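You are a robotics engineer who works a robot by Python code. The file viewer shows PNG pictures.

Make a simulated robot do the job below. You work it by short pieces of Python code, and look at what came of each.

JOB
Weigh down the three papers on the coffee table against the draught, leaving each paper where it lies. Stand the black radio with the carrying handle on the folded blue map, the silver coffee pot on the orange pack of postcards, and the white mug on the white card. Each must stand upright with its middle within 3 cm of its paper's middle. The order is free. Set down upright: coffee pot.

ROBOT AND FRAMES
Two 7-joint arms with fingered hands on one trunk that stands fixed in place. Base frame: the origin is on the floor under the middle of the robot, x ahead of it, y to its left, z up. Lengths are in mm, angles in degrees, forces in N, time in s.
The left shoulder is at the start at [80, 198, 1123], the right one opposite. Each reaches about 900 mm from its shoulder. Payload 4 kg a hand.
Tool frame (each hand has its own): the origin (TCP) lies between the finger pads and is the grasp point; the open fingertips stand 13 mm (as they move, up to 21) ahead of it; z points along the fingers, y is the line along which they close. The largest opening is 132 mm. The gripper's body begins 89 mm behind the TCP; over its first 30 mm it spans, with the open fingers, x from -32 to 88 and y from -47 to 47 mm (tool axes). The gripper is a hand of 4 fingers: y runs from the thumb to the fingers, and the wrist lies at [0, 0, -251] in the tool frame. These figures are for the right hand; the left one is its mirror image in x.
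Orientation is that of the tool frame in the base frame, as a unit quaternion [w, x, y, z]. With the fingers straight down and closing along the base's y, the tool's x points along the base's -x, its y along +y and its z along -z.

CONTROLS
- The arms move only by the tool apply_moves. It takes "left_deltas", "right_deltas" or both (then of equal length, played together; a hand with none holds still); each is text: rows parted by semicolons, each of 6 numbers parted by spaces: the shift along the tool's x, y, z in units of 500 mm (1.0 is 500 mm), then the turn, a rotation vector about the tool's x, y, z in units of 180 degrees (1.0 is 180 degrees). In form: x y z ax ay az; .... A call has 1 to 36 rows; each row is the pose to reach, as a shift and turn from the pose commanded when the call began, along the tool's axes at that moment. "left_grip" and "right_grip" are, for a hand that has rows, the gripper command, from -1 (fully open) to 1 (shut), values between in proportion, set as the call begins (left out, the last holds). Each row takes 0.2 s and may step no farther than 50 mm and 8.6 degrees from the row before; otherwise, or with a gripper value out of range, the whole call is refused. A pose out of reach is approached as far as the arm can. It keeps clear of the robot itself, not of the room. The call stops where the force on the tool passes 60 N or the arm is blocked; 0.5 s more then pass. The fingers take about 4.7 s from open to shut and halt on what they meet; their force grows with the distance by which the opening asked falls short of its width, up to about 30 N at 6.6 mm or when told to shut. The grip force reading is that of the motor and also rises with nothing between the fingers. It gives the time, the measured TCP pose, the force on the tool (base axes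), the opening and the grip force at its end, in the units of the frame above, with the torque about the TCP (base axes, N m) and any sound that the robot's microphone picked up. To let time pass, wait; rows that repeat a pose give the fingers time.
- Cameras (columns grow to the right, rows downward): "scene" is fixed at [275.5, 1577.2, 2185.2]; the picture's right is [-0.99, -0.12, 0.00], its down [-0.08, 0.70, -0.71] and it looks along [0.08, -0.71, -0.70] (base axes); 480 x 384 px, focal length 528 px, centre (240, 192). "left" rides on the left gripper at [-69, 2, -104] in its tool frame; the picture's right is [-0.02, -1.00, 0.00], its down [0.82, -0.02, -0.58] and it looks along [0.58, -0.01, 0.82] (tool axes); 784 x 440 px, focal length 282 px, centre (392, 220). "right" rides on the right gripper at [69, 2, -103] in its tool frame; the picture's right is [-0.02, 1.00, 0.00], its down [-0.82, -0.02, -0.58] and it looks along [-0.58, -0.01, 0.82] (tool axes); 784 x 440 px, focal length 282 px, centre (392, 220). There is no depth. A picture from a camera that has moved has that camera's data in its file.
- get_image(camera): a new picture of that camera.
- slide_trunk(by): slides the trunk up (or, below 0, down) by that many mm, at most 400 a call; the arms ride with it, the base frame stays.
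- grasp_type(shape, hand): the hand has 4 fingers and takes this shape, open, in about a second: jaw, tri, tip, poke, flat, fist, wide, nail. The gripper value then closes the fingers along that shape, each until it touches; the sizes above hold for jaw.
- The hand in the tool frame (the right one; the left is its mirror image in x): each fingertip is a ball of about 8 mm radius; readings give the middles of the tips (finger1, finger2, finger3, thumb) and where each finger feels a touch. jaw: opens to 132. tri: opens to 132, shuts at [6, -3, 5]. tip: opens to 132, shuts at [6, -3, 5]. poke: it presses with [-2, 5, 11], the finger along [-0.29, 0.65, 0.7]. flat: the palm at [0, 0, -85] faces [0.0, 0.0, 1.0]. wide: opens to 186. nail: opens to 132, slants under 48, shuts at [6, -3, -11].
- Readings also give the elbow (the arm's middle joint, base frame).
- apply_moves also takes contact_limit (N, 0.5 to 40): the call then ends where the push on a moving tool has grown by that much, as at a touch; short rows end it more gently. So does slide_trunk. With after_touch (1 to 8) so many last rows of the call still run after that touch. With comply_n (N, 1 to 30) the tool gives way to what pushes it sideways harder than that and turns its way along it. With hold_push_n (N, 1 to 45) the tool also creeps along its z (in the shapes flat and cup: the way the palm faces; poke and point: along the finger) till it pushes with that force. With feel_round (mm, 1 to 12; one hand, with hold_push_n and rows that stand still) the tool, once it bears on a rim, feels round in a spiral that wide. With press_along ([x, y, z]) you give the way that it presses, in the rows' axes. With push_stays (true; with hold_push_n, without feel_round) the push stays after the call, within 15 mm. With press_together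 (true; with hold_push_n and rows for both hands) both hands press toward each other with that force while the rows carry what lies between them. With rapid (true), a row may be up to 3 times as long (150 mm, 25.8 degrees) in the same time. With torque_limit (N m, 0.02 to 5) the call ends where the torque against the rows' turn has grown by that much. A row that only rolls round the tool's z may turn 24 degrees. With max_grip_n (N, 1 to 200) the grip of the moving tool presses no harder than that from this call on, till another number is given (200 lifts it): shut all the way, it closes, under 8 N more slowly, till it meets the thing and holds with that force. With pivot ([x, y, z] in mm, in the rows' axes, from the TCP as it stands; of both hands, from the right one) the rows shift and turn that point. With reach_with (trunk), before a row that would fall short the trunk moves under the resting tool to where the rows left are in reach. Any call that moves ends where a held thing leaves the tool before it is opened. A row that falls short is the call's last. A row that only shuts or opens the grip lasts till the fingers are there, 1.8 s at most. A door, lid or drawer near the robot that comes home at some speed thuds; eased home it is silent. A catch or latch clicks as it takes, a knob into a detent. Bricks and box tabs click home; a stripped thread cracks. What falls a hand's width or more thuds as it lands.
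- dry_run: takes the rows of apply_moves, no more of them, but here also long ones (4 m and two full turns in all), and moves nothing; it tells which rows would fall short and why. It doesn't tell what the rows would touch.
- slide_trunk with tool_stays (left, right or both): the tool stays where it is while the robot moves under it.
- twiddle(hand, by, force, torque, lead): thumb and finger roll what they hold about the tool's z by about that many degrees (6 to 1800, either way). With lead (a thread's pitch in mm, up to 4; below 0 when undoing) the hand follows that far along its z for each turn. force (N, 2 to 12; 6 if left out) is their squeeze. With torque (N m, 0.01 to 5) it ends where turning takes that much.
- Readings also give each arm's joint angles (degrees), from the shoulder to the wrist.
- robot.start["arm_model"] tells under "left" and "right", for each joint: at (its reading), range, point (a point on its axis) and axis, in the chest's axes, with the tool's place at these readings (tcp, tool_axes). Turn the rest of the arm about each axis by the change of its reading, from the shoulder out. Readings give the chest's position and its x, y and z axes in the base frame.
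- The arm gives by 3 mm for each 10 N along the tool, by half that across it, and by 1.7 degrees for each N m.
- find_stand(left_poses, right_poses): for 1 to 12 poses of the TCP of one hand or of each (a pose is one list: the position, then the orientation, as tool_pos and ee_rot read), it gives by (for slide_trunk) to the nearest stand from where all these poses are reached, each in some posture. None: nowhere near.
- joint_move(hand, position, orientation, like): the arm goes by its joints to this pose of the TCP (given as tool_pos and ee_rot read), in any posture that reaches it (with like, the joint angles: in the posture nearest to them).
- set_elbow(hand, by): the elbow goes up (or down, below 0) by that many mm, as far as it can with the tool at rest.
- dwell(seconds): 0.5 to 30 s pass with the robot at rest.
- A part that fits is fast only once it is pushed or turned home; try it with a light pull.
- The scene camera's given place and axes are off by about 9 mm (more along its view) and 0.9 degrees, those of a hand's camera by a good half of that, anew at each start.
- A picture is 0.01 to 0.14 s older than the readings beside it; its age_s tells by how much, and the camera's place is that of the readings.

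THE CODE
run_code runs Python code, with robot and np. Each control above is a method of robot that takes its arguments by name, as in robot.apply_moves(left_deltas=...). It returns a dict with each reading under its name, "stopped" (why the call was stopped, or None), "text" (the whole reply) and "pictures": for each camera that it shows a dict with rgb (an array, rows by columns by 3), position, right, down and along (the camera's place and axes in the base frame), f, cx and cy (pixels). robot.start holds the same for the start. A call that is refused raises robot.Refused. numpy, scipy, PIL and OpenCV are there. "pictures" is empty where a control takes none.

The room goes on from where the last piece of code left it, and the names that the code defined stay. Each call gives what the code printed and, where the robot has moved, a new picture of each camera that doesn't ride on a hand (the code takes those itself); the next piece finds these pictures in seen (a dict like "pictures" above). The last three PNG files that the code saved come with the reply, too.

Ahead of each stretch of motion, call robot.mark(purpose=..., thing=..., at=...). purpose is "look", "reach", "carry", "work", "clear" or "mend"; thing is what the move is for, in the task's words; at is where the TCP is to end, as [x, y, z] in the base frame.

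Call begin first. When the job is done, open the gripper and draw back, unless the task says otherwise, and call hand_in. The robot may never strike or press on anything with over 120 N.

Request:
begin()

```text
The code runs in /workdir/runs/start0.
time_s: 0.0
left_tool_pos: [362.1, 139.8, 678.6]
left_ee_rot: [-0.001, 0.0, 1.0, 0.0]
left_ft_force: [0.5, -0.7, 0.0]
left_moment: [0.03, -0.04, 0.01]
left_grip_width: 131.9
left_grip_force: 0.0
left_shape: jaw
left_fingertips: [[-17.8, 73.6, 5.0], [18.5, 74.3, 5.2], [17.7, -73.3, 4.7], [-18.3, -73.7, 4.8]]
left_joint angles: [-11.8, -48.2, 76.0, 78.5, 50.3, -135.0, 152.1]
left_elbow: [64.4, 203.1, 880.4]
right_tool_pos: [398.1, -227.4, 729.9]
right_ee_rot: [0.0, 0.001, 1.0, 0.0]
right_ft_force: [-0.7, -0.1, 0.2]
right_moment: [-0.01, 0.03, 0.02]
right_grip_width: 132.0
right_grip_force: 0.0
right_shape: jaw
right_fingertips: [[17.5, 73.4, 4.9], [-17.8, 74.5, 5.4], [-18.0, -74.3, 5.1], [17.7, -74.6, 5.3]]
right_joint angles: [5.2, -34.6, 71.0, 81.7, 105.9, 163.9, 10.7]
right_elbow: [111.9, -201.3, 870.9]
trunk travel left (down, up): [-533.0, 307.0]
chest position: [2.0, -0.3, 1123.5]
chest axes: [[1.0, -0.0002, -0.001], [0.0002, 1.0, 0.0001], [0.001, -0.0001, 1.0]]
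at 0 s; pictures: scene
```

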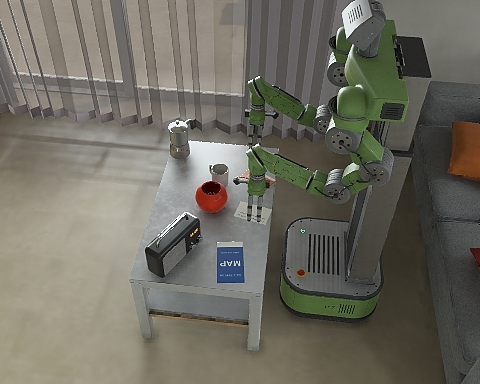

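```python
from PIL import Image
import json
print(robot.start.keys())
P={}
for c in ['scene','left','right']:
    r=robot.get_image(camera=c)
    p=r['pictures'][c]; P[c]=p
    print(c,{k:v for k,v in p.items() if k!='rgb'})
Image.fromarray(P['scene']['rgb']).crop((110,90,330,360)).resize((1100,1350),Image.LANCZOS).save('s.png')
Image.fromarray(P['left']['rgb']).resize((1568,880),Image.LANCZOS).save('l.png')
Image.fromarray(P['right']['rgb']).resize((1568,880),Image.LANCZOS).save('r.png')
print(robot.start['arm_model'])
```

```text
dict_keys(['stopped', 'text', 'time_s', 'left_tool_pos', 'left_ee_rot', 'left_ft_force', 'left_moment', 'left_grip_width', 'left_grip_force', 'left_shape', 'left_fingertips', 'left_joint angles', 'left_elbow', 'right_tool_pos', 'right_ee_rot', 'right_ft_force', 'right_moment', 'right_grip_width', 'right_grip_force', 'right_shape', 'right_fingertips', 'right_joint angles', 'right_elbow', 'trunk travel left (down, up)', 'chest position', 'chest axes', 'pictures', 'arm_model'])
scene {'position': array([ 275.5, 1577.2, 2185.2]), 'right': array([-0.9931, -0.1169,  0.    ]), 'down': array([-0.0823,  0.6992, -0.7102]), 'along': array([ 0.083 , -0.7053, -0.704 ]), 'f': 527.5, 'cx': 240.0, 'cy': 192.0, 'age_s': 0.032}
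left {'position': array([431.6, 139. , 781.8]), 'right': array([ 2.340e-02, -9.997e-01, -5.000e-04]), 'down': array([-0.8152, -0.0193,  0.5789]), 'along': array([-0.5788, -0.0132, -0.8154]), 'f': 282.0, 'cx': 392.0, 'cy': 220.0, 'age_s': 0.021}
right {'position': array([ 329.8, -225.2,  833. ]), 'right': array([0.0241, 0.9998, 0.0015]), 'down': array([ 0.8154, -0.0206,  0.5785]), 'along': array([ 0.5783, -0.0128, -0.8157]), 'f': 282.0, 'cx': 392.0, 'cy': 220.0, 'age_s': 0.02}
{'left': {'at': [-11.77, -48.19, 75.96, 78.48, 50.34, -134.97, 152.1], 'range': [[-107.0, 107.0], [-66.0, 124.0], [-26.0, 95.0], [2.0, 147.0], [-164.0, 164.0], [-164.0, 164.0], [-172.0, 172.0]], 'point': [[78.7, 197.7, 100.2], [78.8, 197.7, 0.2], [-43.6, 223.2, -111.9], [64.4, 200.7, -243.6], [166.0, 179.5, -250.7], [361.0, 138.9, -192.5], [361.0, 138.9, -262.5]], 'axis': [[-0.001, 0.0001, 1.0], [-0.2039, -0.979, -0.0001], [-0.2039, -0.979, -0.0001], [-0.2039, -0.979, -0.0001], [-0.9396, 0.1957, -0.2809], [-0.766, -0.405, 0.4993], [-0.0012, 0.0, 1.0]], 'slides': [False, False, False, False, False, False, False], 'tcp': [361.3, 138.9, -443.8], 'tool_axes': [[-1.0, 0.0003, -0.0012], [0.0003, 1.0, 0.0], [0.0012, 0.0, -1.0]]}, 'right': {'at': [5.21, -34.62, 70.98, 81.71, 105.85, 163.87, 10.67], 'range': [[-107.0, 107.0], [-66.0, 124.0], [-26.0, 95.0], [2.0, 147.0], [-164.0, 164.0], [-164.0, 164.0], [-172.0, 172.0]], 'point': [[78.7, -197.4, 100.3], [78.8, -197.4, 0.2], [-16.0, -188.8, -138.1], [112.1, -200.4, -251.8], [214.8, -209.8, -237.6], [397.0, -226.4, -139.7], [397.1, -226.4, -209.7]], 'axis': [[0.001, -0.0001, -1.0], [-0.0907, -0.9959, 0.0], [-0.0907, -0.9959, 0.0], [-0.0907, -0.9959, 0.0], [0.8783, -0.08, 0.4714], [0.8518, 0.1599, -0.4989], [0.0015, 0.0003, -1.0]], 'slides': [False, False, False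, False, False, False, False], 'tcp': [397.4, -226.3, -391.1], 'tool_axes': [[-1.0, 0.0007, -0.0015], [0.0007, 1.0, 0.0003], [0.0015, 0.0003, -1.0]]}}
at 0 s; pictures: s.png, l.png, r.png
```

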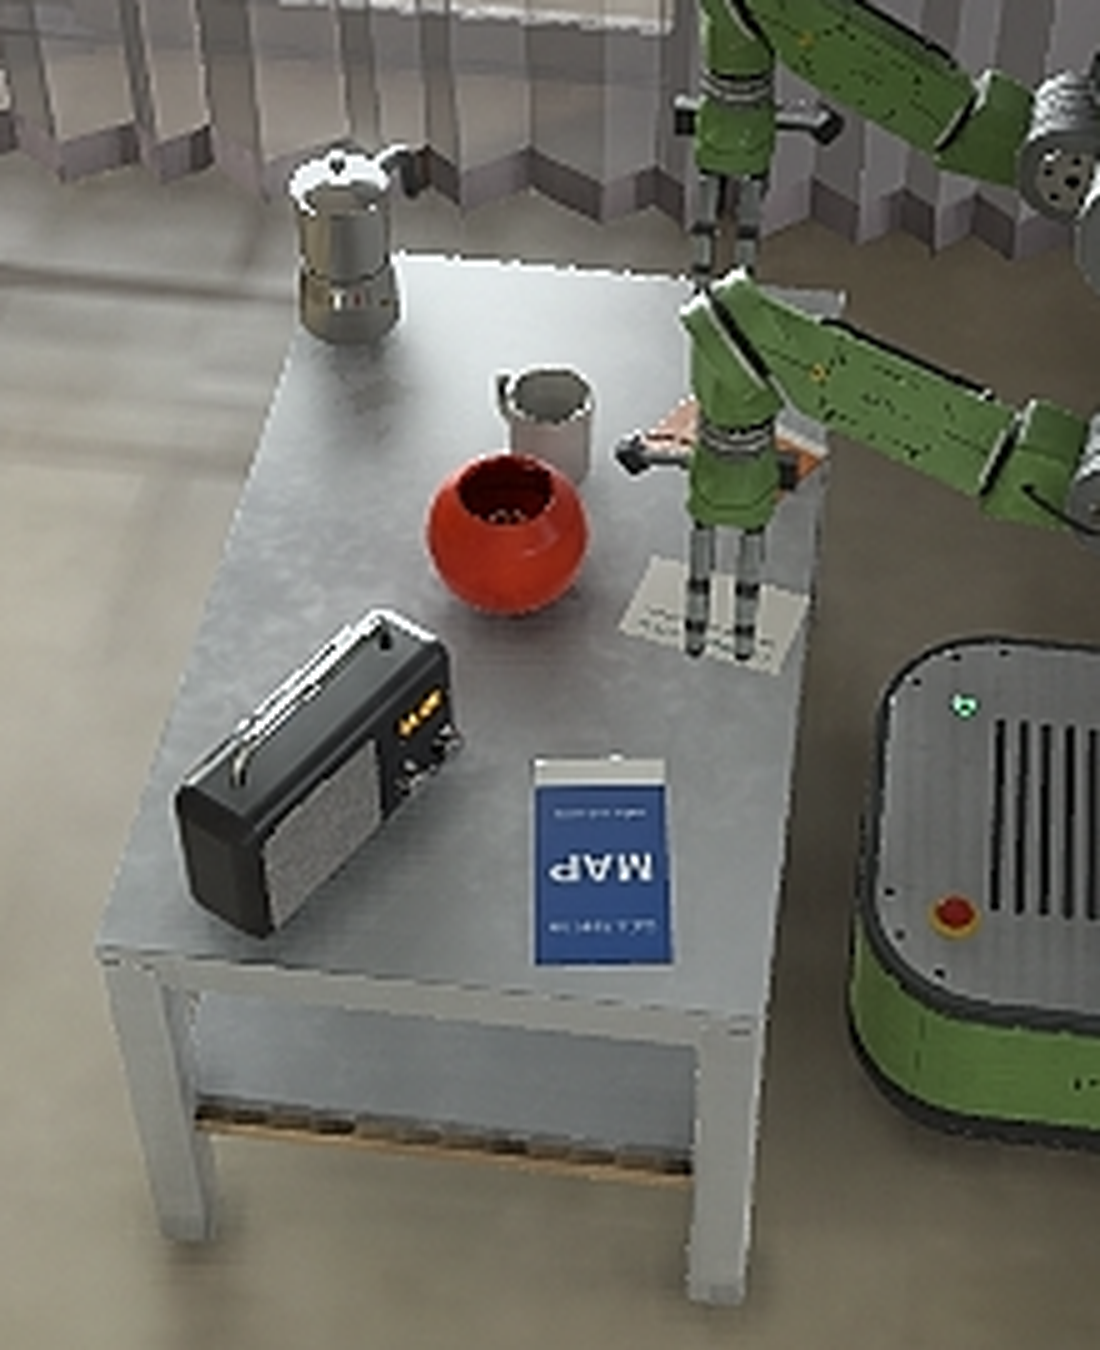

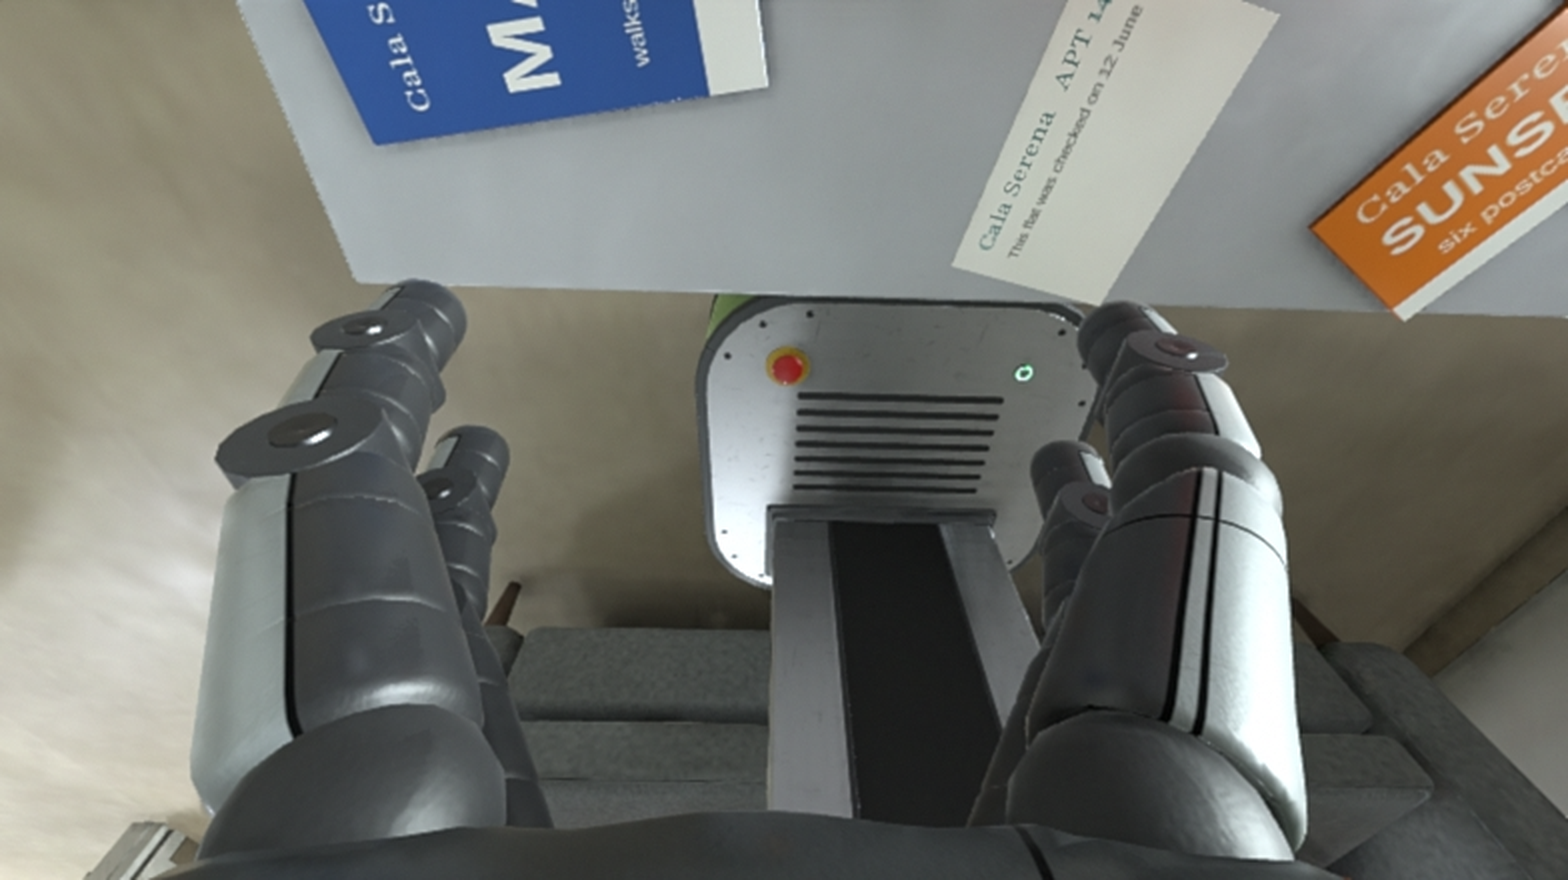

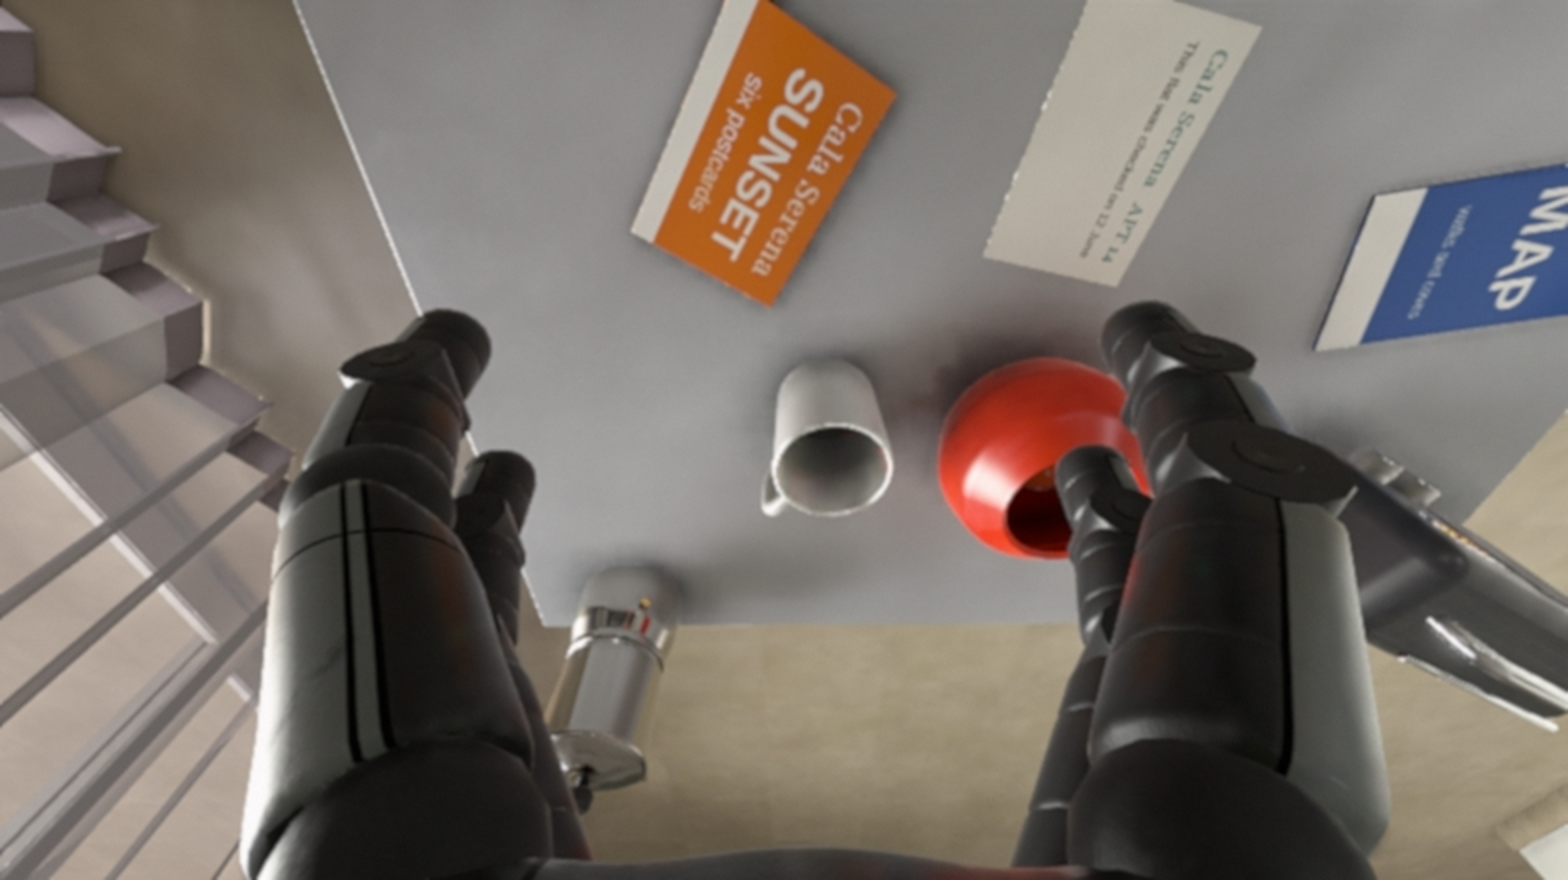

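```python
def ray(p,u,v):
    d=p['along']+p['right']*(u-p['cx'])/p['f']+p['down']*(v-p['cy'])/p['f']
    return np.array(p['position'],float),d/np.linalg.norm(d)
def tri(*rs):
    A=np.zeros((3,3));b=np.zeros(3)
    for o,d in rs:
        M=np.eye(3)-np.outer(d,d);A+=M;b+=M@o
    x=np.linalg.solve(A,b)
    return x.round(1),[round(float(np.linalg.norm(np.cross(x-o,d))),1) for o,d in rs]
def onz(r,z):
    o,d=r;return (o+d*(z-o[2])/d[2]).round(1)
def proj(p,X):
    X=np.asarray(X,float)-p['position'];w=X@p['along']
    return np.stack([p['cx']+p['f']*(X@p['right'])/w,p['cy']+p['f']*(X@p['down'])/w],-1)
P0=dict(P)
L=lambda u,v:ray(P0['left'],u/2,v/2)
R=lambda u,v:ray(P0['right'],u/2,v/2)
S=lambda u,v:ray(P0['scene'],110+u/5,90+v/5)
print('card',tri(L(952,265),R(1262,27)),tri(L(952,265),R(1262,27),S(779,673)))
print('card',tri(L(1280,14),R(984,256)),tri(L(1280,14),R(984,256),S(655,556)))
print('post',tri(L(1310,228),R(896,95)))
print('map',tri(L(768,87),R(1376,195)),tri(L(768,87),R(1376,195),S(664,760)))
print('map',tri(L(375,144),S(673,964)),tri(R(1314,350),S(535,760)))
print('table corner',tri(L(358,281),S(762,1018)))
Image.fromarray(P['scene']['rgb']).crop((135,200,215,290)).resize((1120,1260),Image.BICUBIC).save('s.png')
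Image.fromarray(P['scene']['rgb']).crop((155,110,245,220)).resize((1080,1320),Image.BICUBIC).save('s2.png')
Image.fromarray(P['right']['rgb']).crop((240,160,480,420)).resize((1200,1300),Image.BICUBIC).save('r.png')
```

```text
card (array([328.2,  37.3, 451.9]), [2.3, 2.3]) (array([333.8,  36.4, 457.7]), [6.9, 4.8, 9.5])
card (array([449. , -92.7, 452.4]), [2.4, 2.4]) (array([455.2, -93.2, 454.5]), [8.8, 4.2, 12.9])
post (array([ 354.6, -160. ,  453.3]), [2.7, 2.7])
map (array([415.3, 145.7, 456.1]), [2.9, 2.9]) (array([420.9, 145.5, 457.7]), [8.4, 3.4, 11.2])
map (array([392.2, 349.8, 457. ]), [9.4, 9.4]) (array([533.2, 160.7, 457.7]), [7.8, 7.8])
table corner (array([318.4, 389.7, 455.4]), [9.0, 9.0])
at 0 s; pictures: s.png, s2.png, r.png
```

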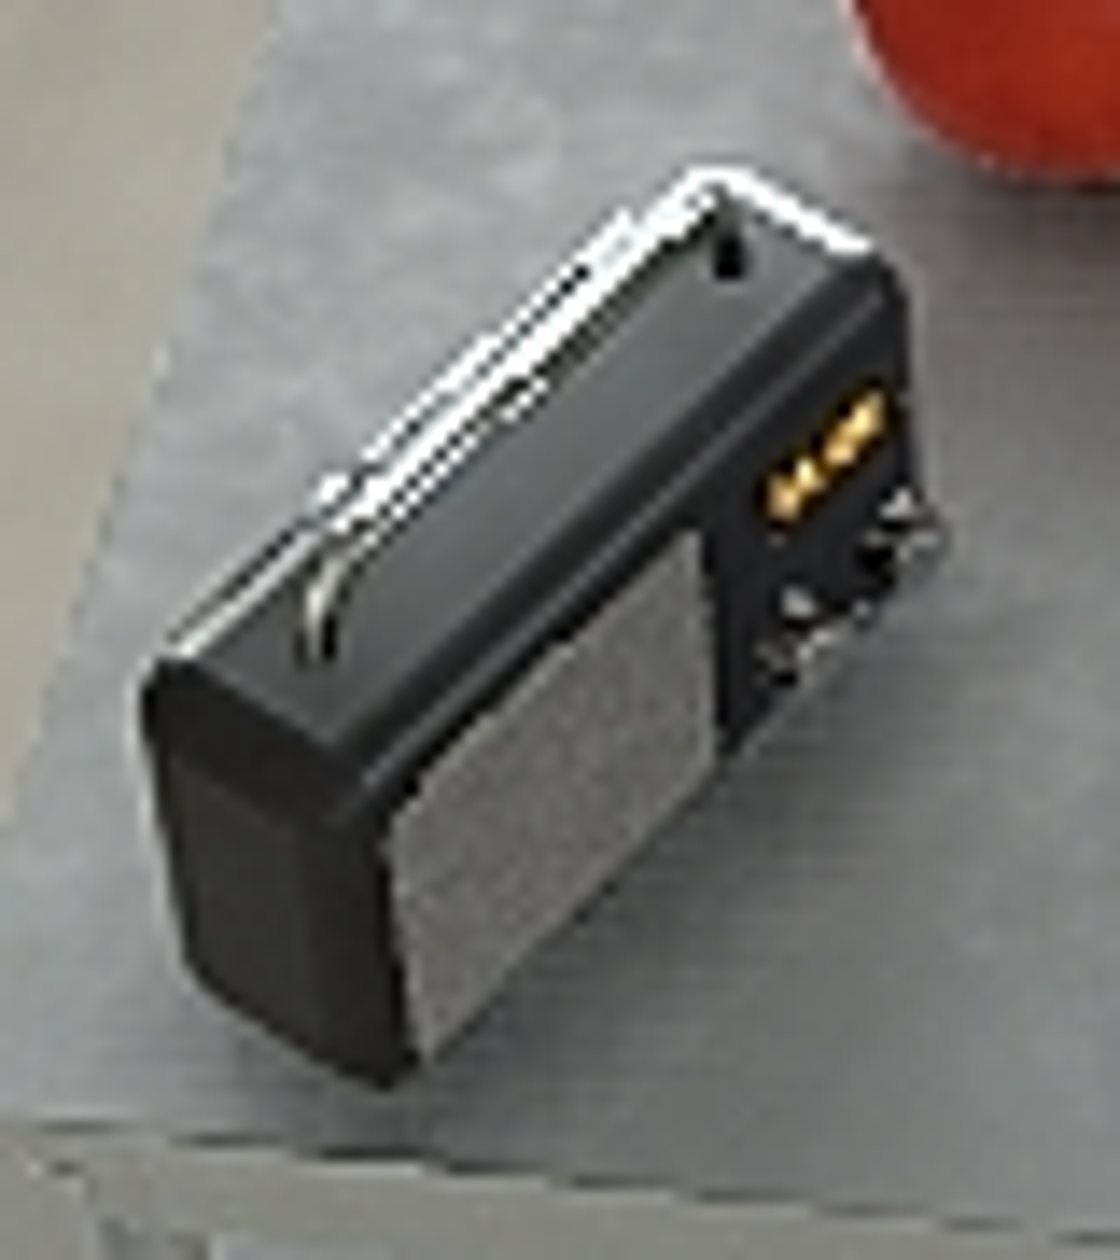

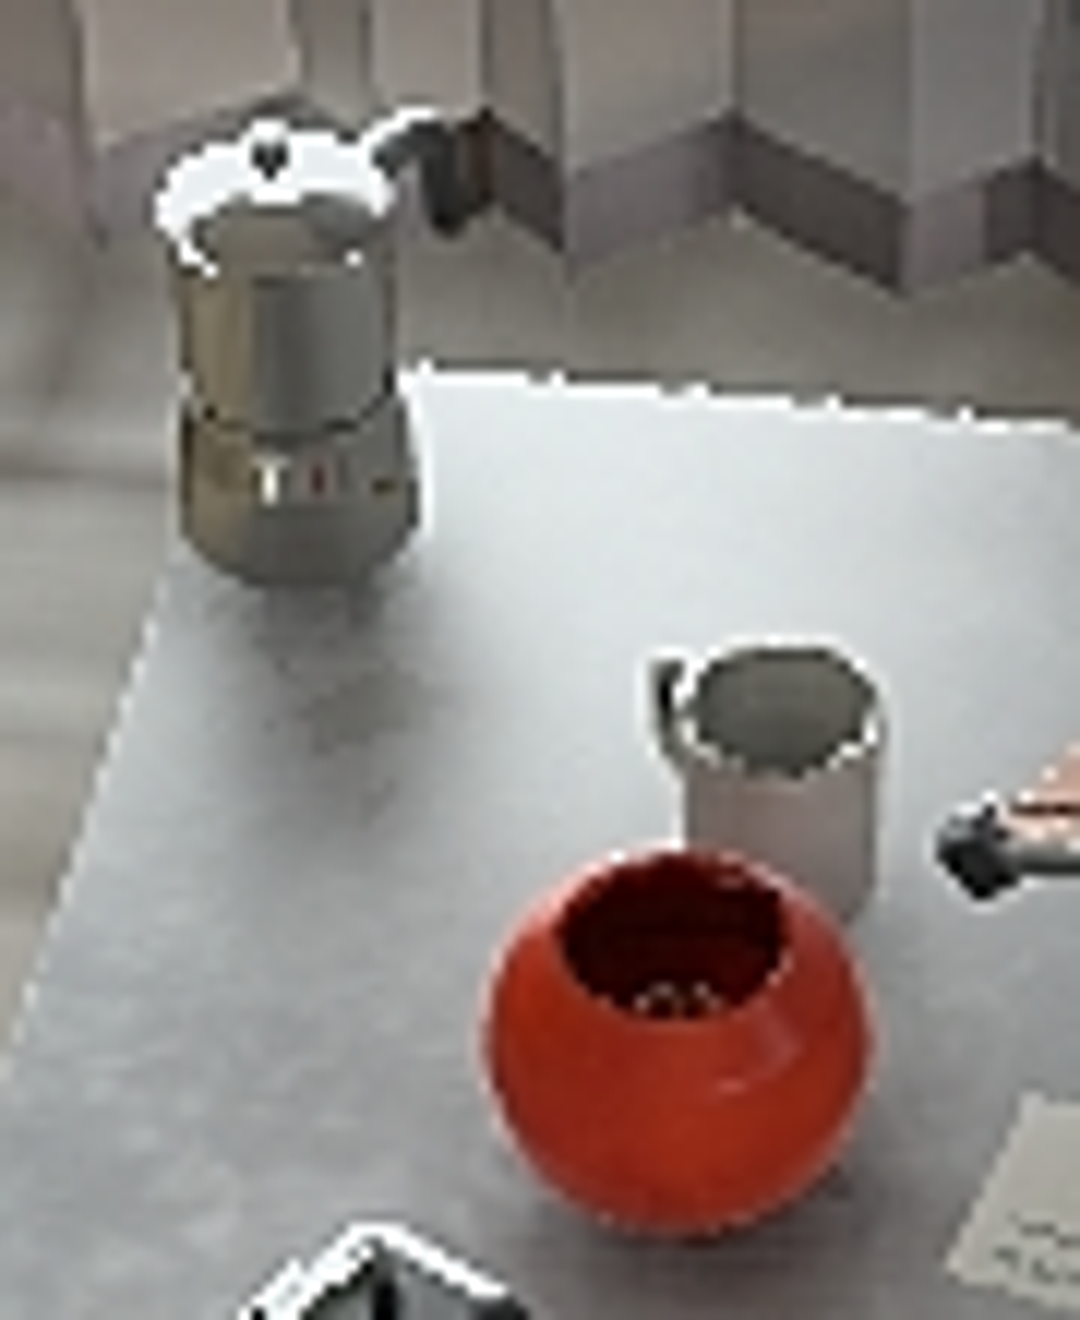

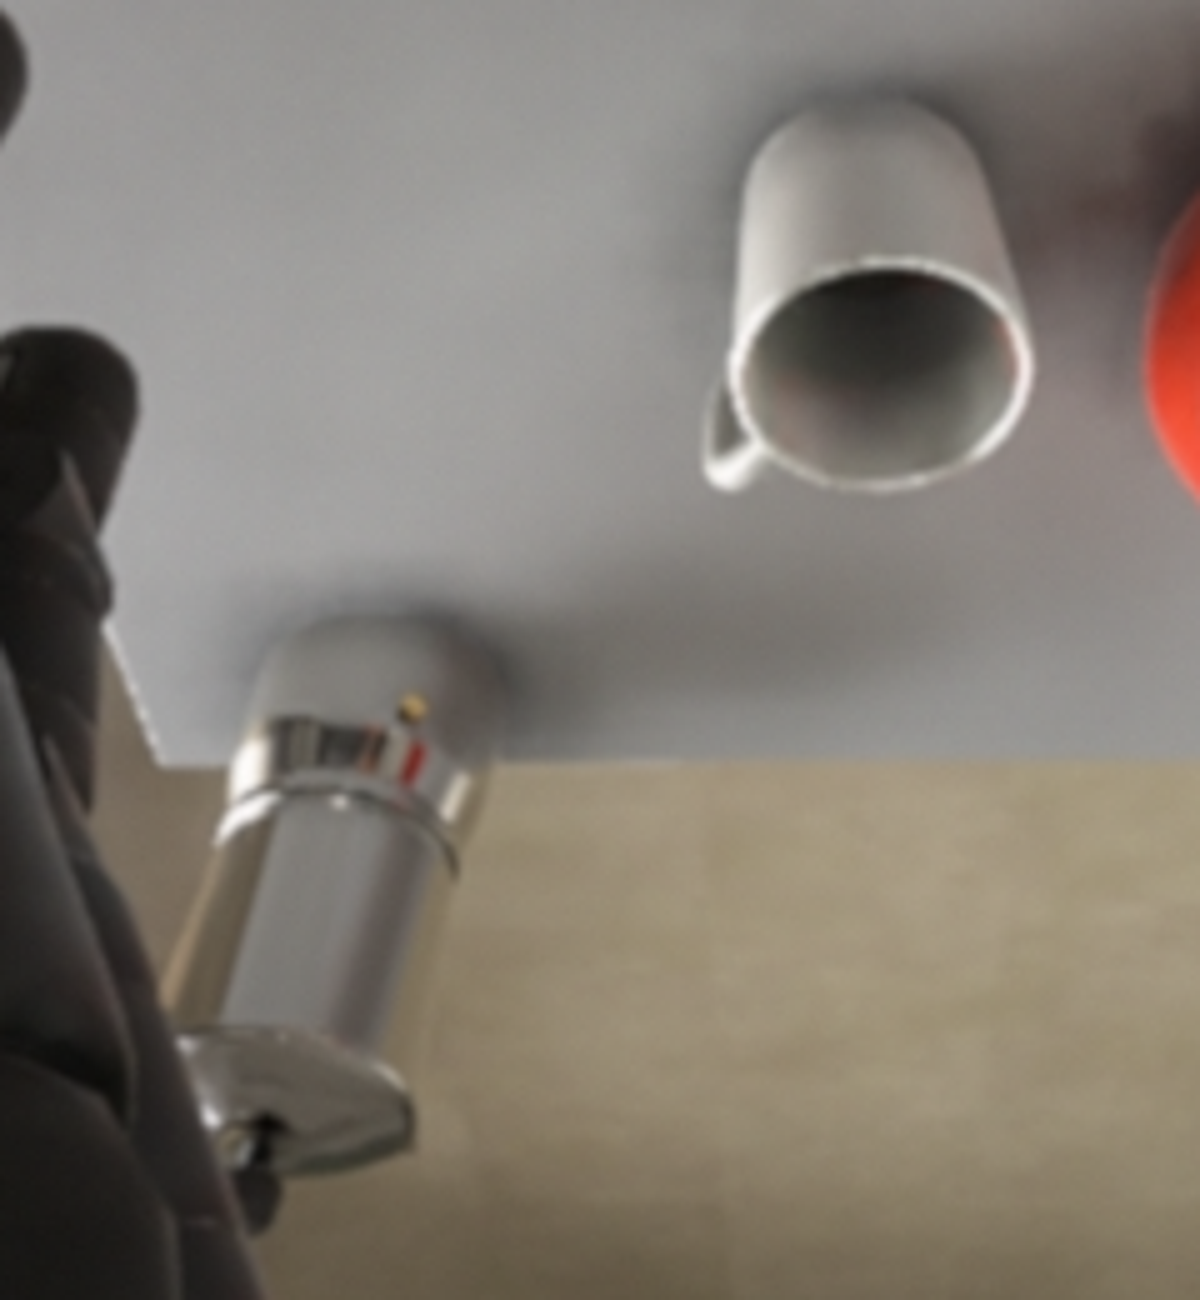

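```python
from scipy.spatial.transform import Rotation as Ro
from scipy.optimize import least_squares
def corr(p,c):
    B=np.stack([p['right'],p['down'],p['along']],1)
    B2=B@Ro.from_rotvec(np.radians(c[3:6])).as_matrix()
    q=dict(p);q['position']=p['position']+B@c[:3];q['right'],q['down'],q['along']=B2.T
    return q
views={'S0':('scene',P0['scene']),'L0':('left',P0['left']),'R0':('right',P0['right'])}
l=lambda u,v:('L0',u/2,v/2); r_=lambda u,v:('R0',u/2,v/2); s=lambda u,v:('S0',110+u/5,90+v/5)
obs={'card1':[l(952,265),r_(1262,27),s(779,673)],
'card2':[r_(1117,286),s(619,628)],
'card3':[l(1280,14),r_(984,256),s(655,556)],
'card4':[l(1100,306),s(810,598)],
'post1':[l(1310,228),r_(896,95)],
'post2':[r_(771,306)],
'post3':[r_(631,232)],
'post4':[l(1404,320),s(829,457)],
'map1':[l(768,87),r_(1376,195),s(664,760)],
'map2':[r_(1314,350),s(535,760)],
'map3':[s(535,964)],
'map4':[l(375,144),s(673,964)],
'tab1':[l(358,281),s(762,1018)],
'tab2':[s(97,945)],
'tab3':[r_(544,626)],
'tab4':[s(845,292)],
'potknob':[('R0',240+258/5,160+1200/5),('S0',155+270/12,110+148/12)],
'mugrim':[('R0',240+881/5,160+376/5),('S0',155+783/12,110+708/12)],
}
zoff={'card':0.5,'post':4,'map':4,'tab':0}
def BA(verbose=True):
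    names=list(obs)
    x0=[np.zeros(18),[452.]]
    for n in names:
        rs=[ray(views[v][1],a,b) for v,a,b in obs[n]]
        x0.append(tri(*rs)[0] if len(rs)>1 else onz(rs[0],452))
    x0=np.concatenate(x0)
    ci={'scene':0,'left':1,'right':2}
    def f(x):
        C=x[:18].reshape(3,6);zt=x[18];X=x[19:].reshape(-1,3)
        res=list(C[0]/[5,5,8,.55,.55,.55])+list(C[1]/[3,3,4,.3,.3,.3])+list(C[2]/[3,3,4,.3,.3,.3])
        V={k:corr(p,C[ci[c]]) for k,(c,p) in views.items()}
        for n,Xi in zip(names,X):
            for v,a,b in obs[n]:
                res+=list((proj(V[v],Xi)-[a,b])/(0.5 if v[0]=='S' else 0.8))
            if n[:-1] in zoff: res.append((Xi[2]-zt-zoff[n[:-1]])/(0.3 if zoff[n[:-1]]<1 else 1.5))
        return np.array(res)
    o=least_squares(f,x0)
    global CC,ZT,PT,V
    C=o.x[:18].reshape(3,6);CC={c:C[i] for c,i in ci.items()};ZT=o.x[18];PT=dict(zip(names,o.x[19:].reshape(-1,3)))
    V={k:corr(p,CC[c]) for k,(c,p) in views.items()}
    if verbose:
        print('cost',o.cost,'ZT',ZT);print(C.round(2))
        for n in names: print(n,PT[n].round(1),[np.round(proj(V[v],PT[n])-[a,b],1).tolist() for v,a,b in obs[n]])
        for k in ['card','post','map']: print(k,np.mean([PT[k+str(i)] for i in range(1,5)],0).round(1))
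BA()
S1=lambda u,v:ray(V['S0'],135+u/14,200+v/14)
print('radio bottom',onz(S1(390,1095),ZT),onz(S1(185,975),ZT),onz(S1(730,765),ZT))
for z in (570,590,610):
    print(z,[onz(S1(*a),z) for a in [(140,670),(350,790),(905,265),(715,165),(320,660),(728,272)]])
Image.fromarray(P['right']['rgb']).crop((640,200,784,400)).resize((1008,1400),Image.BICUBIC).save('r.png')
```

```text
cost 6.722437967692401 ZT 449.44669746033577
[[ 0.2   0.71  0.4  -0.18  0.38 -0.44]
 [ 0.27 -1.19 -2.15  0.11 -0.14 -0.12]
 [ 0.06 -1.34 -1.52  0.11 -0.02 -0.08]]
card1 [327.5  37.6 449.9] [[0.2, 0.4], [0.0, 0.1], [-0.3, 0.4]]
card2 [472.3   3.6 450. ] [[-0.4, -0.2], [-0.1, 0.6]]
card3 [449.8 -92.7 450. ] [[-0.2, -0.0], [-0.3, 0.3], [0.2, 0.1]]
card4 [305.1 -58.3 450. ] [[0.0, -0.2], [0.2, 0.0]]
post1 [ 354.5 -160.2  452. ] [[0.5, 0.1], [0.5, -0.1]]
post2 [ 480.1 -237.6  453.4] [[0.0, 0.0]]
post3 [ 427.2 -327.3  453.4] [[-0.0, 0.0]]
post4 [ 302.3 -246.4  453.5] [[-0.4, -0.2], [0.0, -0.9]]
map1 [415.3 147.4 453. ] [[0.1, -0.3], [0.2, -0.3], [-0.1, -0.2]]
map2 [523.5 163.3 453.7] [[-0.1, -0.1], [-0.0, 0.1]]
map3 [492.5 369.3 453.4] [[0.0, -0.0]]
map4 [384.6 353.5 452.6] [[-0.2, 0.1], [-0.1, -0.3]]
tab1 [309.3 394.9 449.5] [[0.0, -0.1], [0.1, 0.0]]
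tab2 [842.1 391.9 449.4] [[-0.0, 0.0]]
tab3 [ 840.2 -497.5  449.4] [[0.0, 0.0]]
tab4 [ 302.7 -489.1  449.4] [[-0.0, -0.0]]
potknob [ 792.  -387.5  642.4] [[-0.0, 0.0], [0.0, 0.1]]
mugrim [ 560.2 -198.4  540.4] [[-0.0, 0.1], [0.1, 0.1]]
card [388.7 -27.4 450. ]
post [ 391.  -242.9  453.1]
map [454.  258.4 453.2]
radio bottom [710.7 371.6 449.4] [778.8 337.6 449.4] [637.  242.2 449.4]
570 [array([781.4, 322.6, 570. ]), array([713.9, 356.7, 570. ]), array([595.8, 145.3, 570. ]), array([658.8, 112.9, 570. ]), array([732.4, 312.8, 570. ]), array([646.9, 154.6, 570. ])]
590 [array([775.1, 338.1, 590. ]), array([708.4, 371.8, 590. ]), array([591.8, 163.1, 590. ]), array([654. , 131.1, 590. ]), array([726.8, 328.4, 590. ]), array([642.3, 172.3, 590. ])]
610 [array([768.8, 353.7, 610. ]), array([703. , 386.9, 610. ]), array([587.9, 180.8, 610. ]), array([649.3, 149.2, 610. ]), array([721.1, 344.1, 610. ]), array([637.7, 189.9, 610. ])]
at 0 s; pictures: r.png
```

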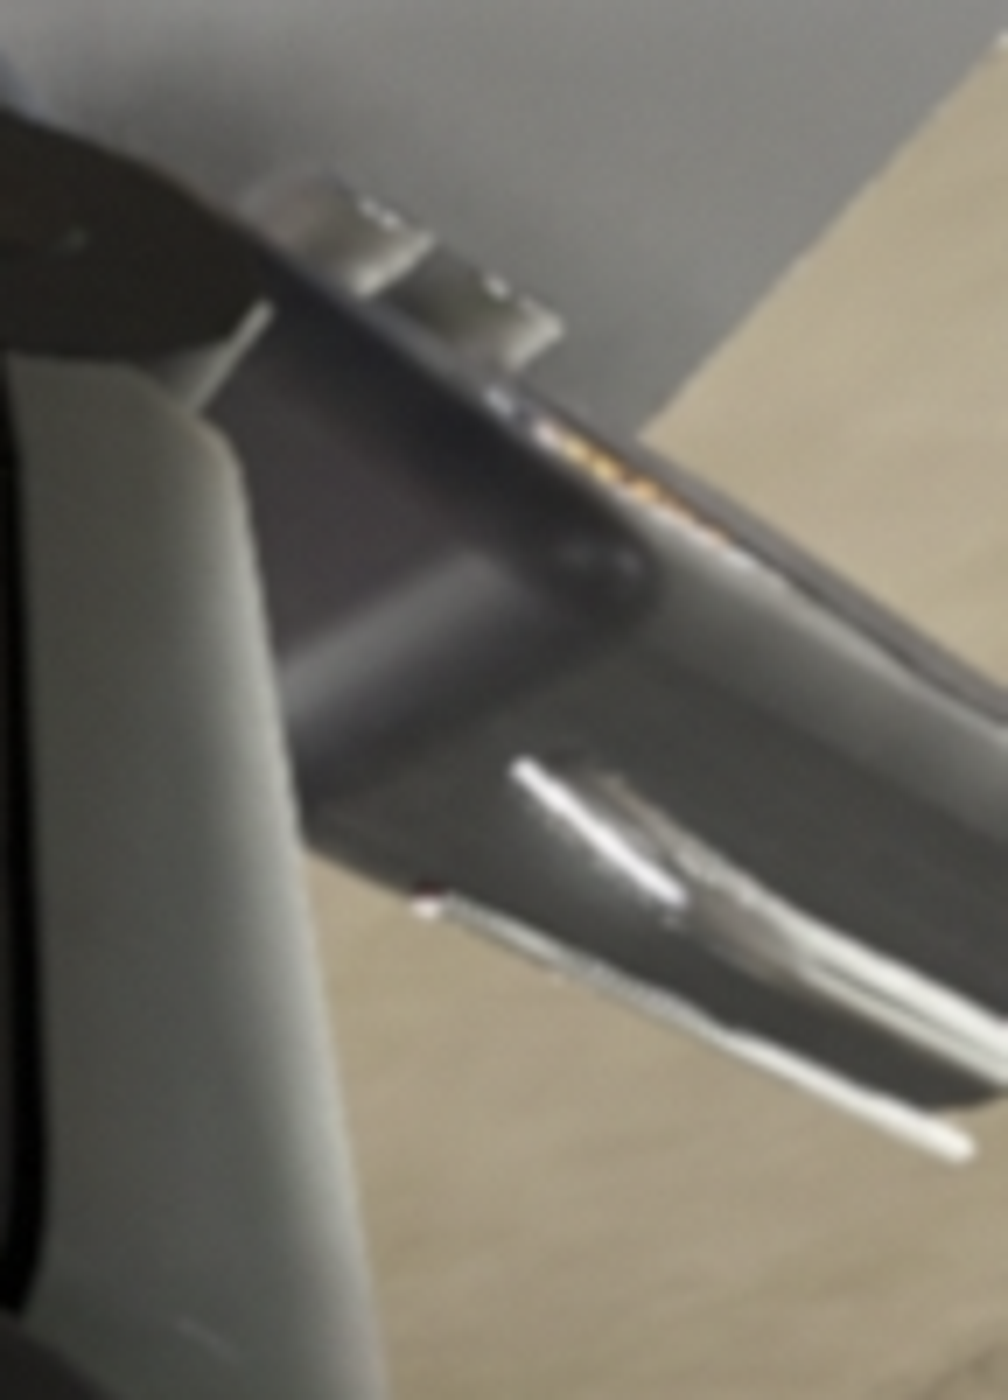

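```python
R1=lambda u,v:ray(V['R0'],640+u/7,200+v/7)
R2=lambda u,v:ray(V['R0'],240+u/5,160+v/5)
S2=lambda u,v:ray(V['S0'],155+u/12,110+v/12)
print('handle foot',tri(R1(555,760),S1(728,272)))
print('top corner',tri(R1(625,560),S1(885,285)))
print('display',tri(R1(560,440),S1(875,400)))
print('antenna',tri(R1(425,905),S1(622,215)),tri(R1(965,1150),S1(328,490)))
print('mug rim',[onz(R2(*a),540) for a in [(728,372),(1035,370),(880,258),(870,492)]])
print('mug bottom',[onz(R2(*a),450) for a in [(860,95)]])
print('mug handle',tri(R2(725,480),S2(660,665)))
print('pot bottom',[onz(R2(*a),450) for a in [(370,615),(270,660),(500,690)]],[onz(S2(*a),450) for a in [(180,510),(420,510),(300,590)]])
for z in (605,615,625): print('pot lid',z,[onz(R2(*a),z) for a in [(290,1030),(405,1090),(412,1140),(300,1175)]],[onz(S2(*a),z) for a in [(160,205),(395,200),(280,275),(275,128)]])
print('pot handle',[onz(S2(*a),z) for a,z in [((360,160),612),((430,115),612),((450,230),540)]])
print('vase',tri(S2(678,1045),ray(V['R0'],1050/2,458/2)),[onz(S2(*a),520) for a in [(482,1045),(875,1045)]],[onz(S2(672,935),z) for z in (570,580,590)])
import cv2
def draw(p,polys,box,sc,fn):
    im=np.array(Image.fromarray(p['rgb']).crop(box).resize((int((box[2]-box[0])*sc),int((box[3]-box[1])*sc)),Image.BICUBIC))
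    for q in polys:
        uv=(proj(p,np.array(q))-box[:2])*sc
        cv2.polylines(im,[np.round(uv).astype(np.int32)],False,(0,255,0),1,cv2.LINE_AA)
    Image.fromarray(im).save(fn)
def circ(c,r,z,n=36,a0=0): 
    a=np.radians(a0)+np.linspace(0,2*np.pi,n+1);return np.stack([c[0]+r*np.cos(a),c[1]+r*np.sin(a),z+0*a],1)
def boxp(c,ang,l,w,z0,z1):
    u=np.array([np.cos(np.radians(ang)),np.sin(np.radians(ang))]);v=np.array([-u[1],u[0]])
    cs=[np.array(c)+u*a*l/2+v*b*w/2 for a,b in [(1,1),(1,-1),(-1,-1),(-1,1),(1,1)]]
    return [[[*q,z] for q in cs] for z in (z0,z1)]+[[[*q,z0],[*q,z1]] for q in cs]
M=boxp((685,248),61.5,252,82,450,588)+[circ((560,-198),39,z) for z in (450,540)]+[circ((792,-387),r,z) for r,z in ((50,450),(44,520),(47,612))]
draw(V['S0'],M,(130,110,260,290),7,'s.png');draw(V['R0'],M,(240,140,784,440),3,'r.png')
```

```text
handle foot (array([638.2, 185.9, 604.9]), [0.7, 0.7])
top corner (array([594.4, 177.7, 596.6]), [0.6, 0.6])
display (array([595.5, 195.6, 566.4]), [0.7, 0.7])
antenna (array([670.8, 175.1, 612.8]), [0.7, 0.7]) (array([727.6, 300. , 629.8]), [0.8, 0.8])
mug rim [array([ 558.1, -238.8,  540. ]), array([ 559.4, -157.7,  540. ]), array([ 522.9, -199.5,  540. ]), array([ 602. , -200.3,  540. ])]
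mug bottom [array([ 523.5, -199.3,  450. ])]
mug handle (array([ 616.2, -242. ,  518. ]), [0.3, 0.3])
pot bottom [array([ 747.3, -388.9,  450. ]), array([ 772.8, -434.3,  450. ]), array([ 793.5, -343.4,  450. ])] [array([ 844.2, -385.6,  450. ]), array([ 744.7, -398.6,  450. ]), array([ 784.5, -342.4,  450. ])]
pot lid 605 [array([ 765. , -382.1,  605. ]), array([ 803.7, -352.6,  605. ]), array([ 838.3, -356. ,  605. ]), array([ 863.4, -399.9,  605. ])] [array([ 840.9, -393.4,  605. ]), array([ 747.9, -408.9,  605. ]), array([ 784.2, -355.5,  605. ]), array([ 805.3, -449.2,  605. ])]
pot lid 615 [array([ 745.9, -375.3,  615. ]), array([ 782.9, -347. ,  615. ]), array([ 816. , -350.3,  615. ]), array([ 839.9, -392.2,  615. ])] [array([ 837.3, -380.9,  615. ]), array([ 744.9, -396.3,  615. ]), array([ 780.9, -343.3,  615. ]), array([ 801.9, -436.4,  615. ])]
pot lid 625 [array([ 726.7, -368.4,  625. ]), array([ 762.1, -341.4,  625. ]), array([ 793.6, -344.6,  625. ]), array([ 816.5, -384.6,  625. ])] [array([ 833.7, -368.4,  625. ]), array([ 742. , -383.7,  625. ]), array([ 777.7, -331. ,  625. ]), array([ 798.6, -423.6,  625. ])]
pot handle [array([ 764.7, -423.9,  612. ]), array([ 742.2, -457. ,  612. ]), array([ 740.9, -473.7,  540. ])]
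vase (array([576.4, -40.8, 512. ]), [1.2, 1.2]) [array([647.6, -24.8, 520. ]), array([504.1, -43.3, 520. ])] [array([577.9, -40.8, 570. ]), array([576.1, -30.7, 580. ]), array([574.2, -20.7, 590. ])]
at 0 s; pictures: s.png, r.png
```

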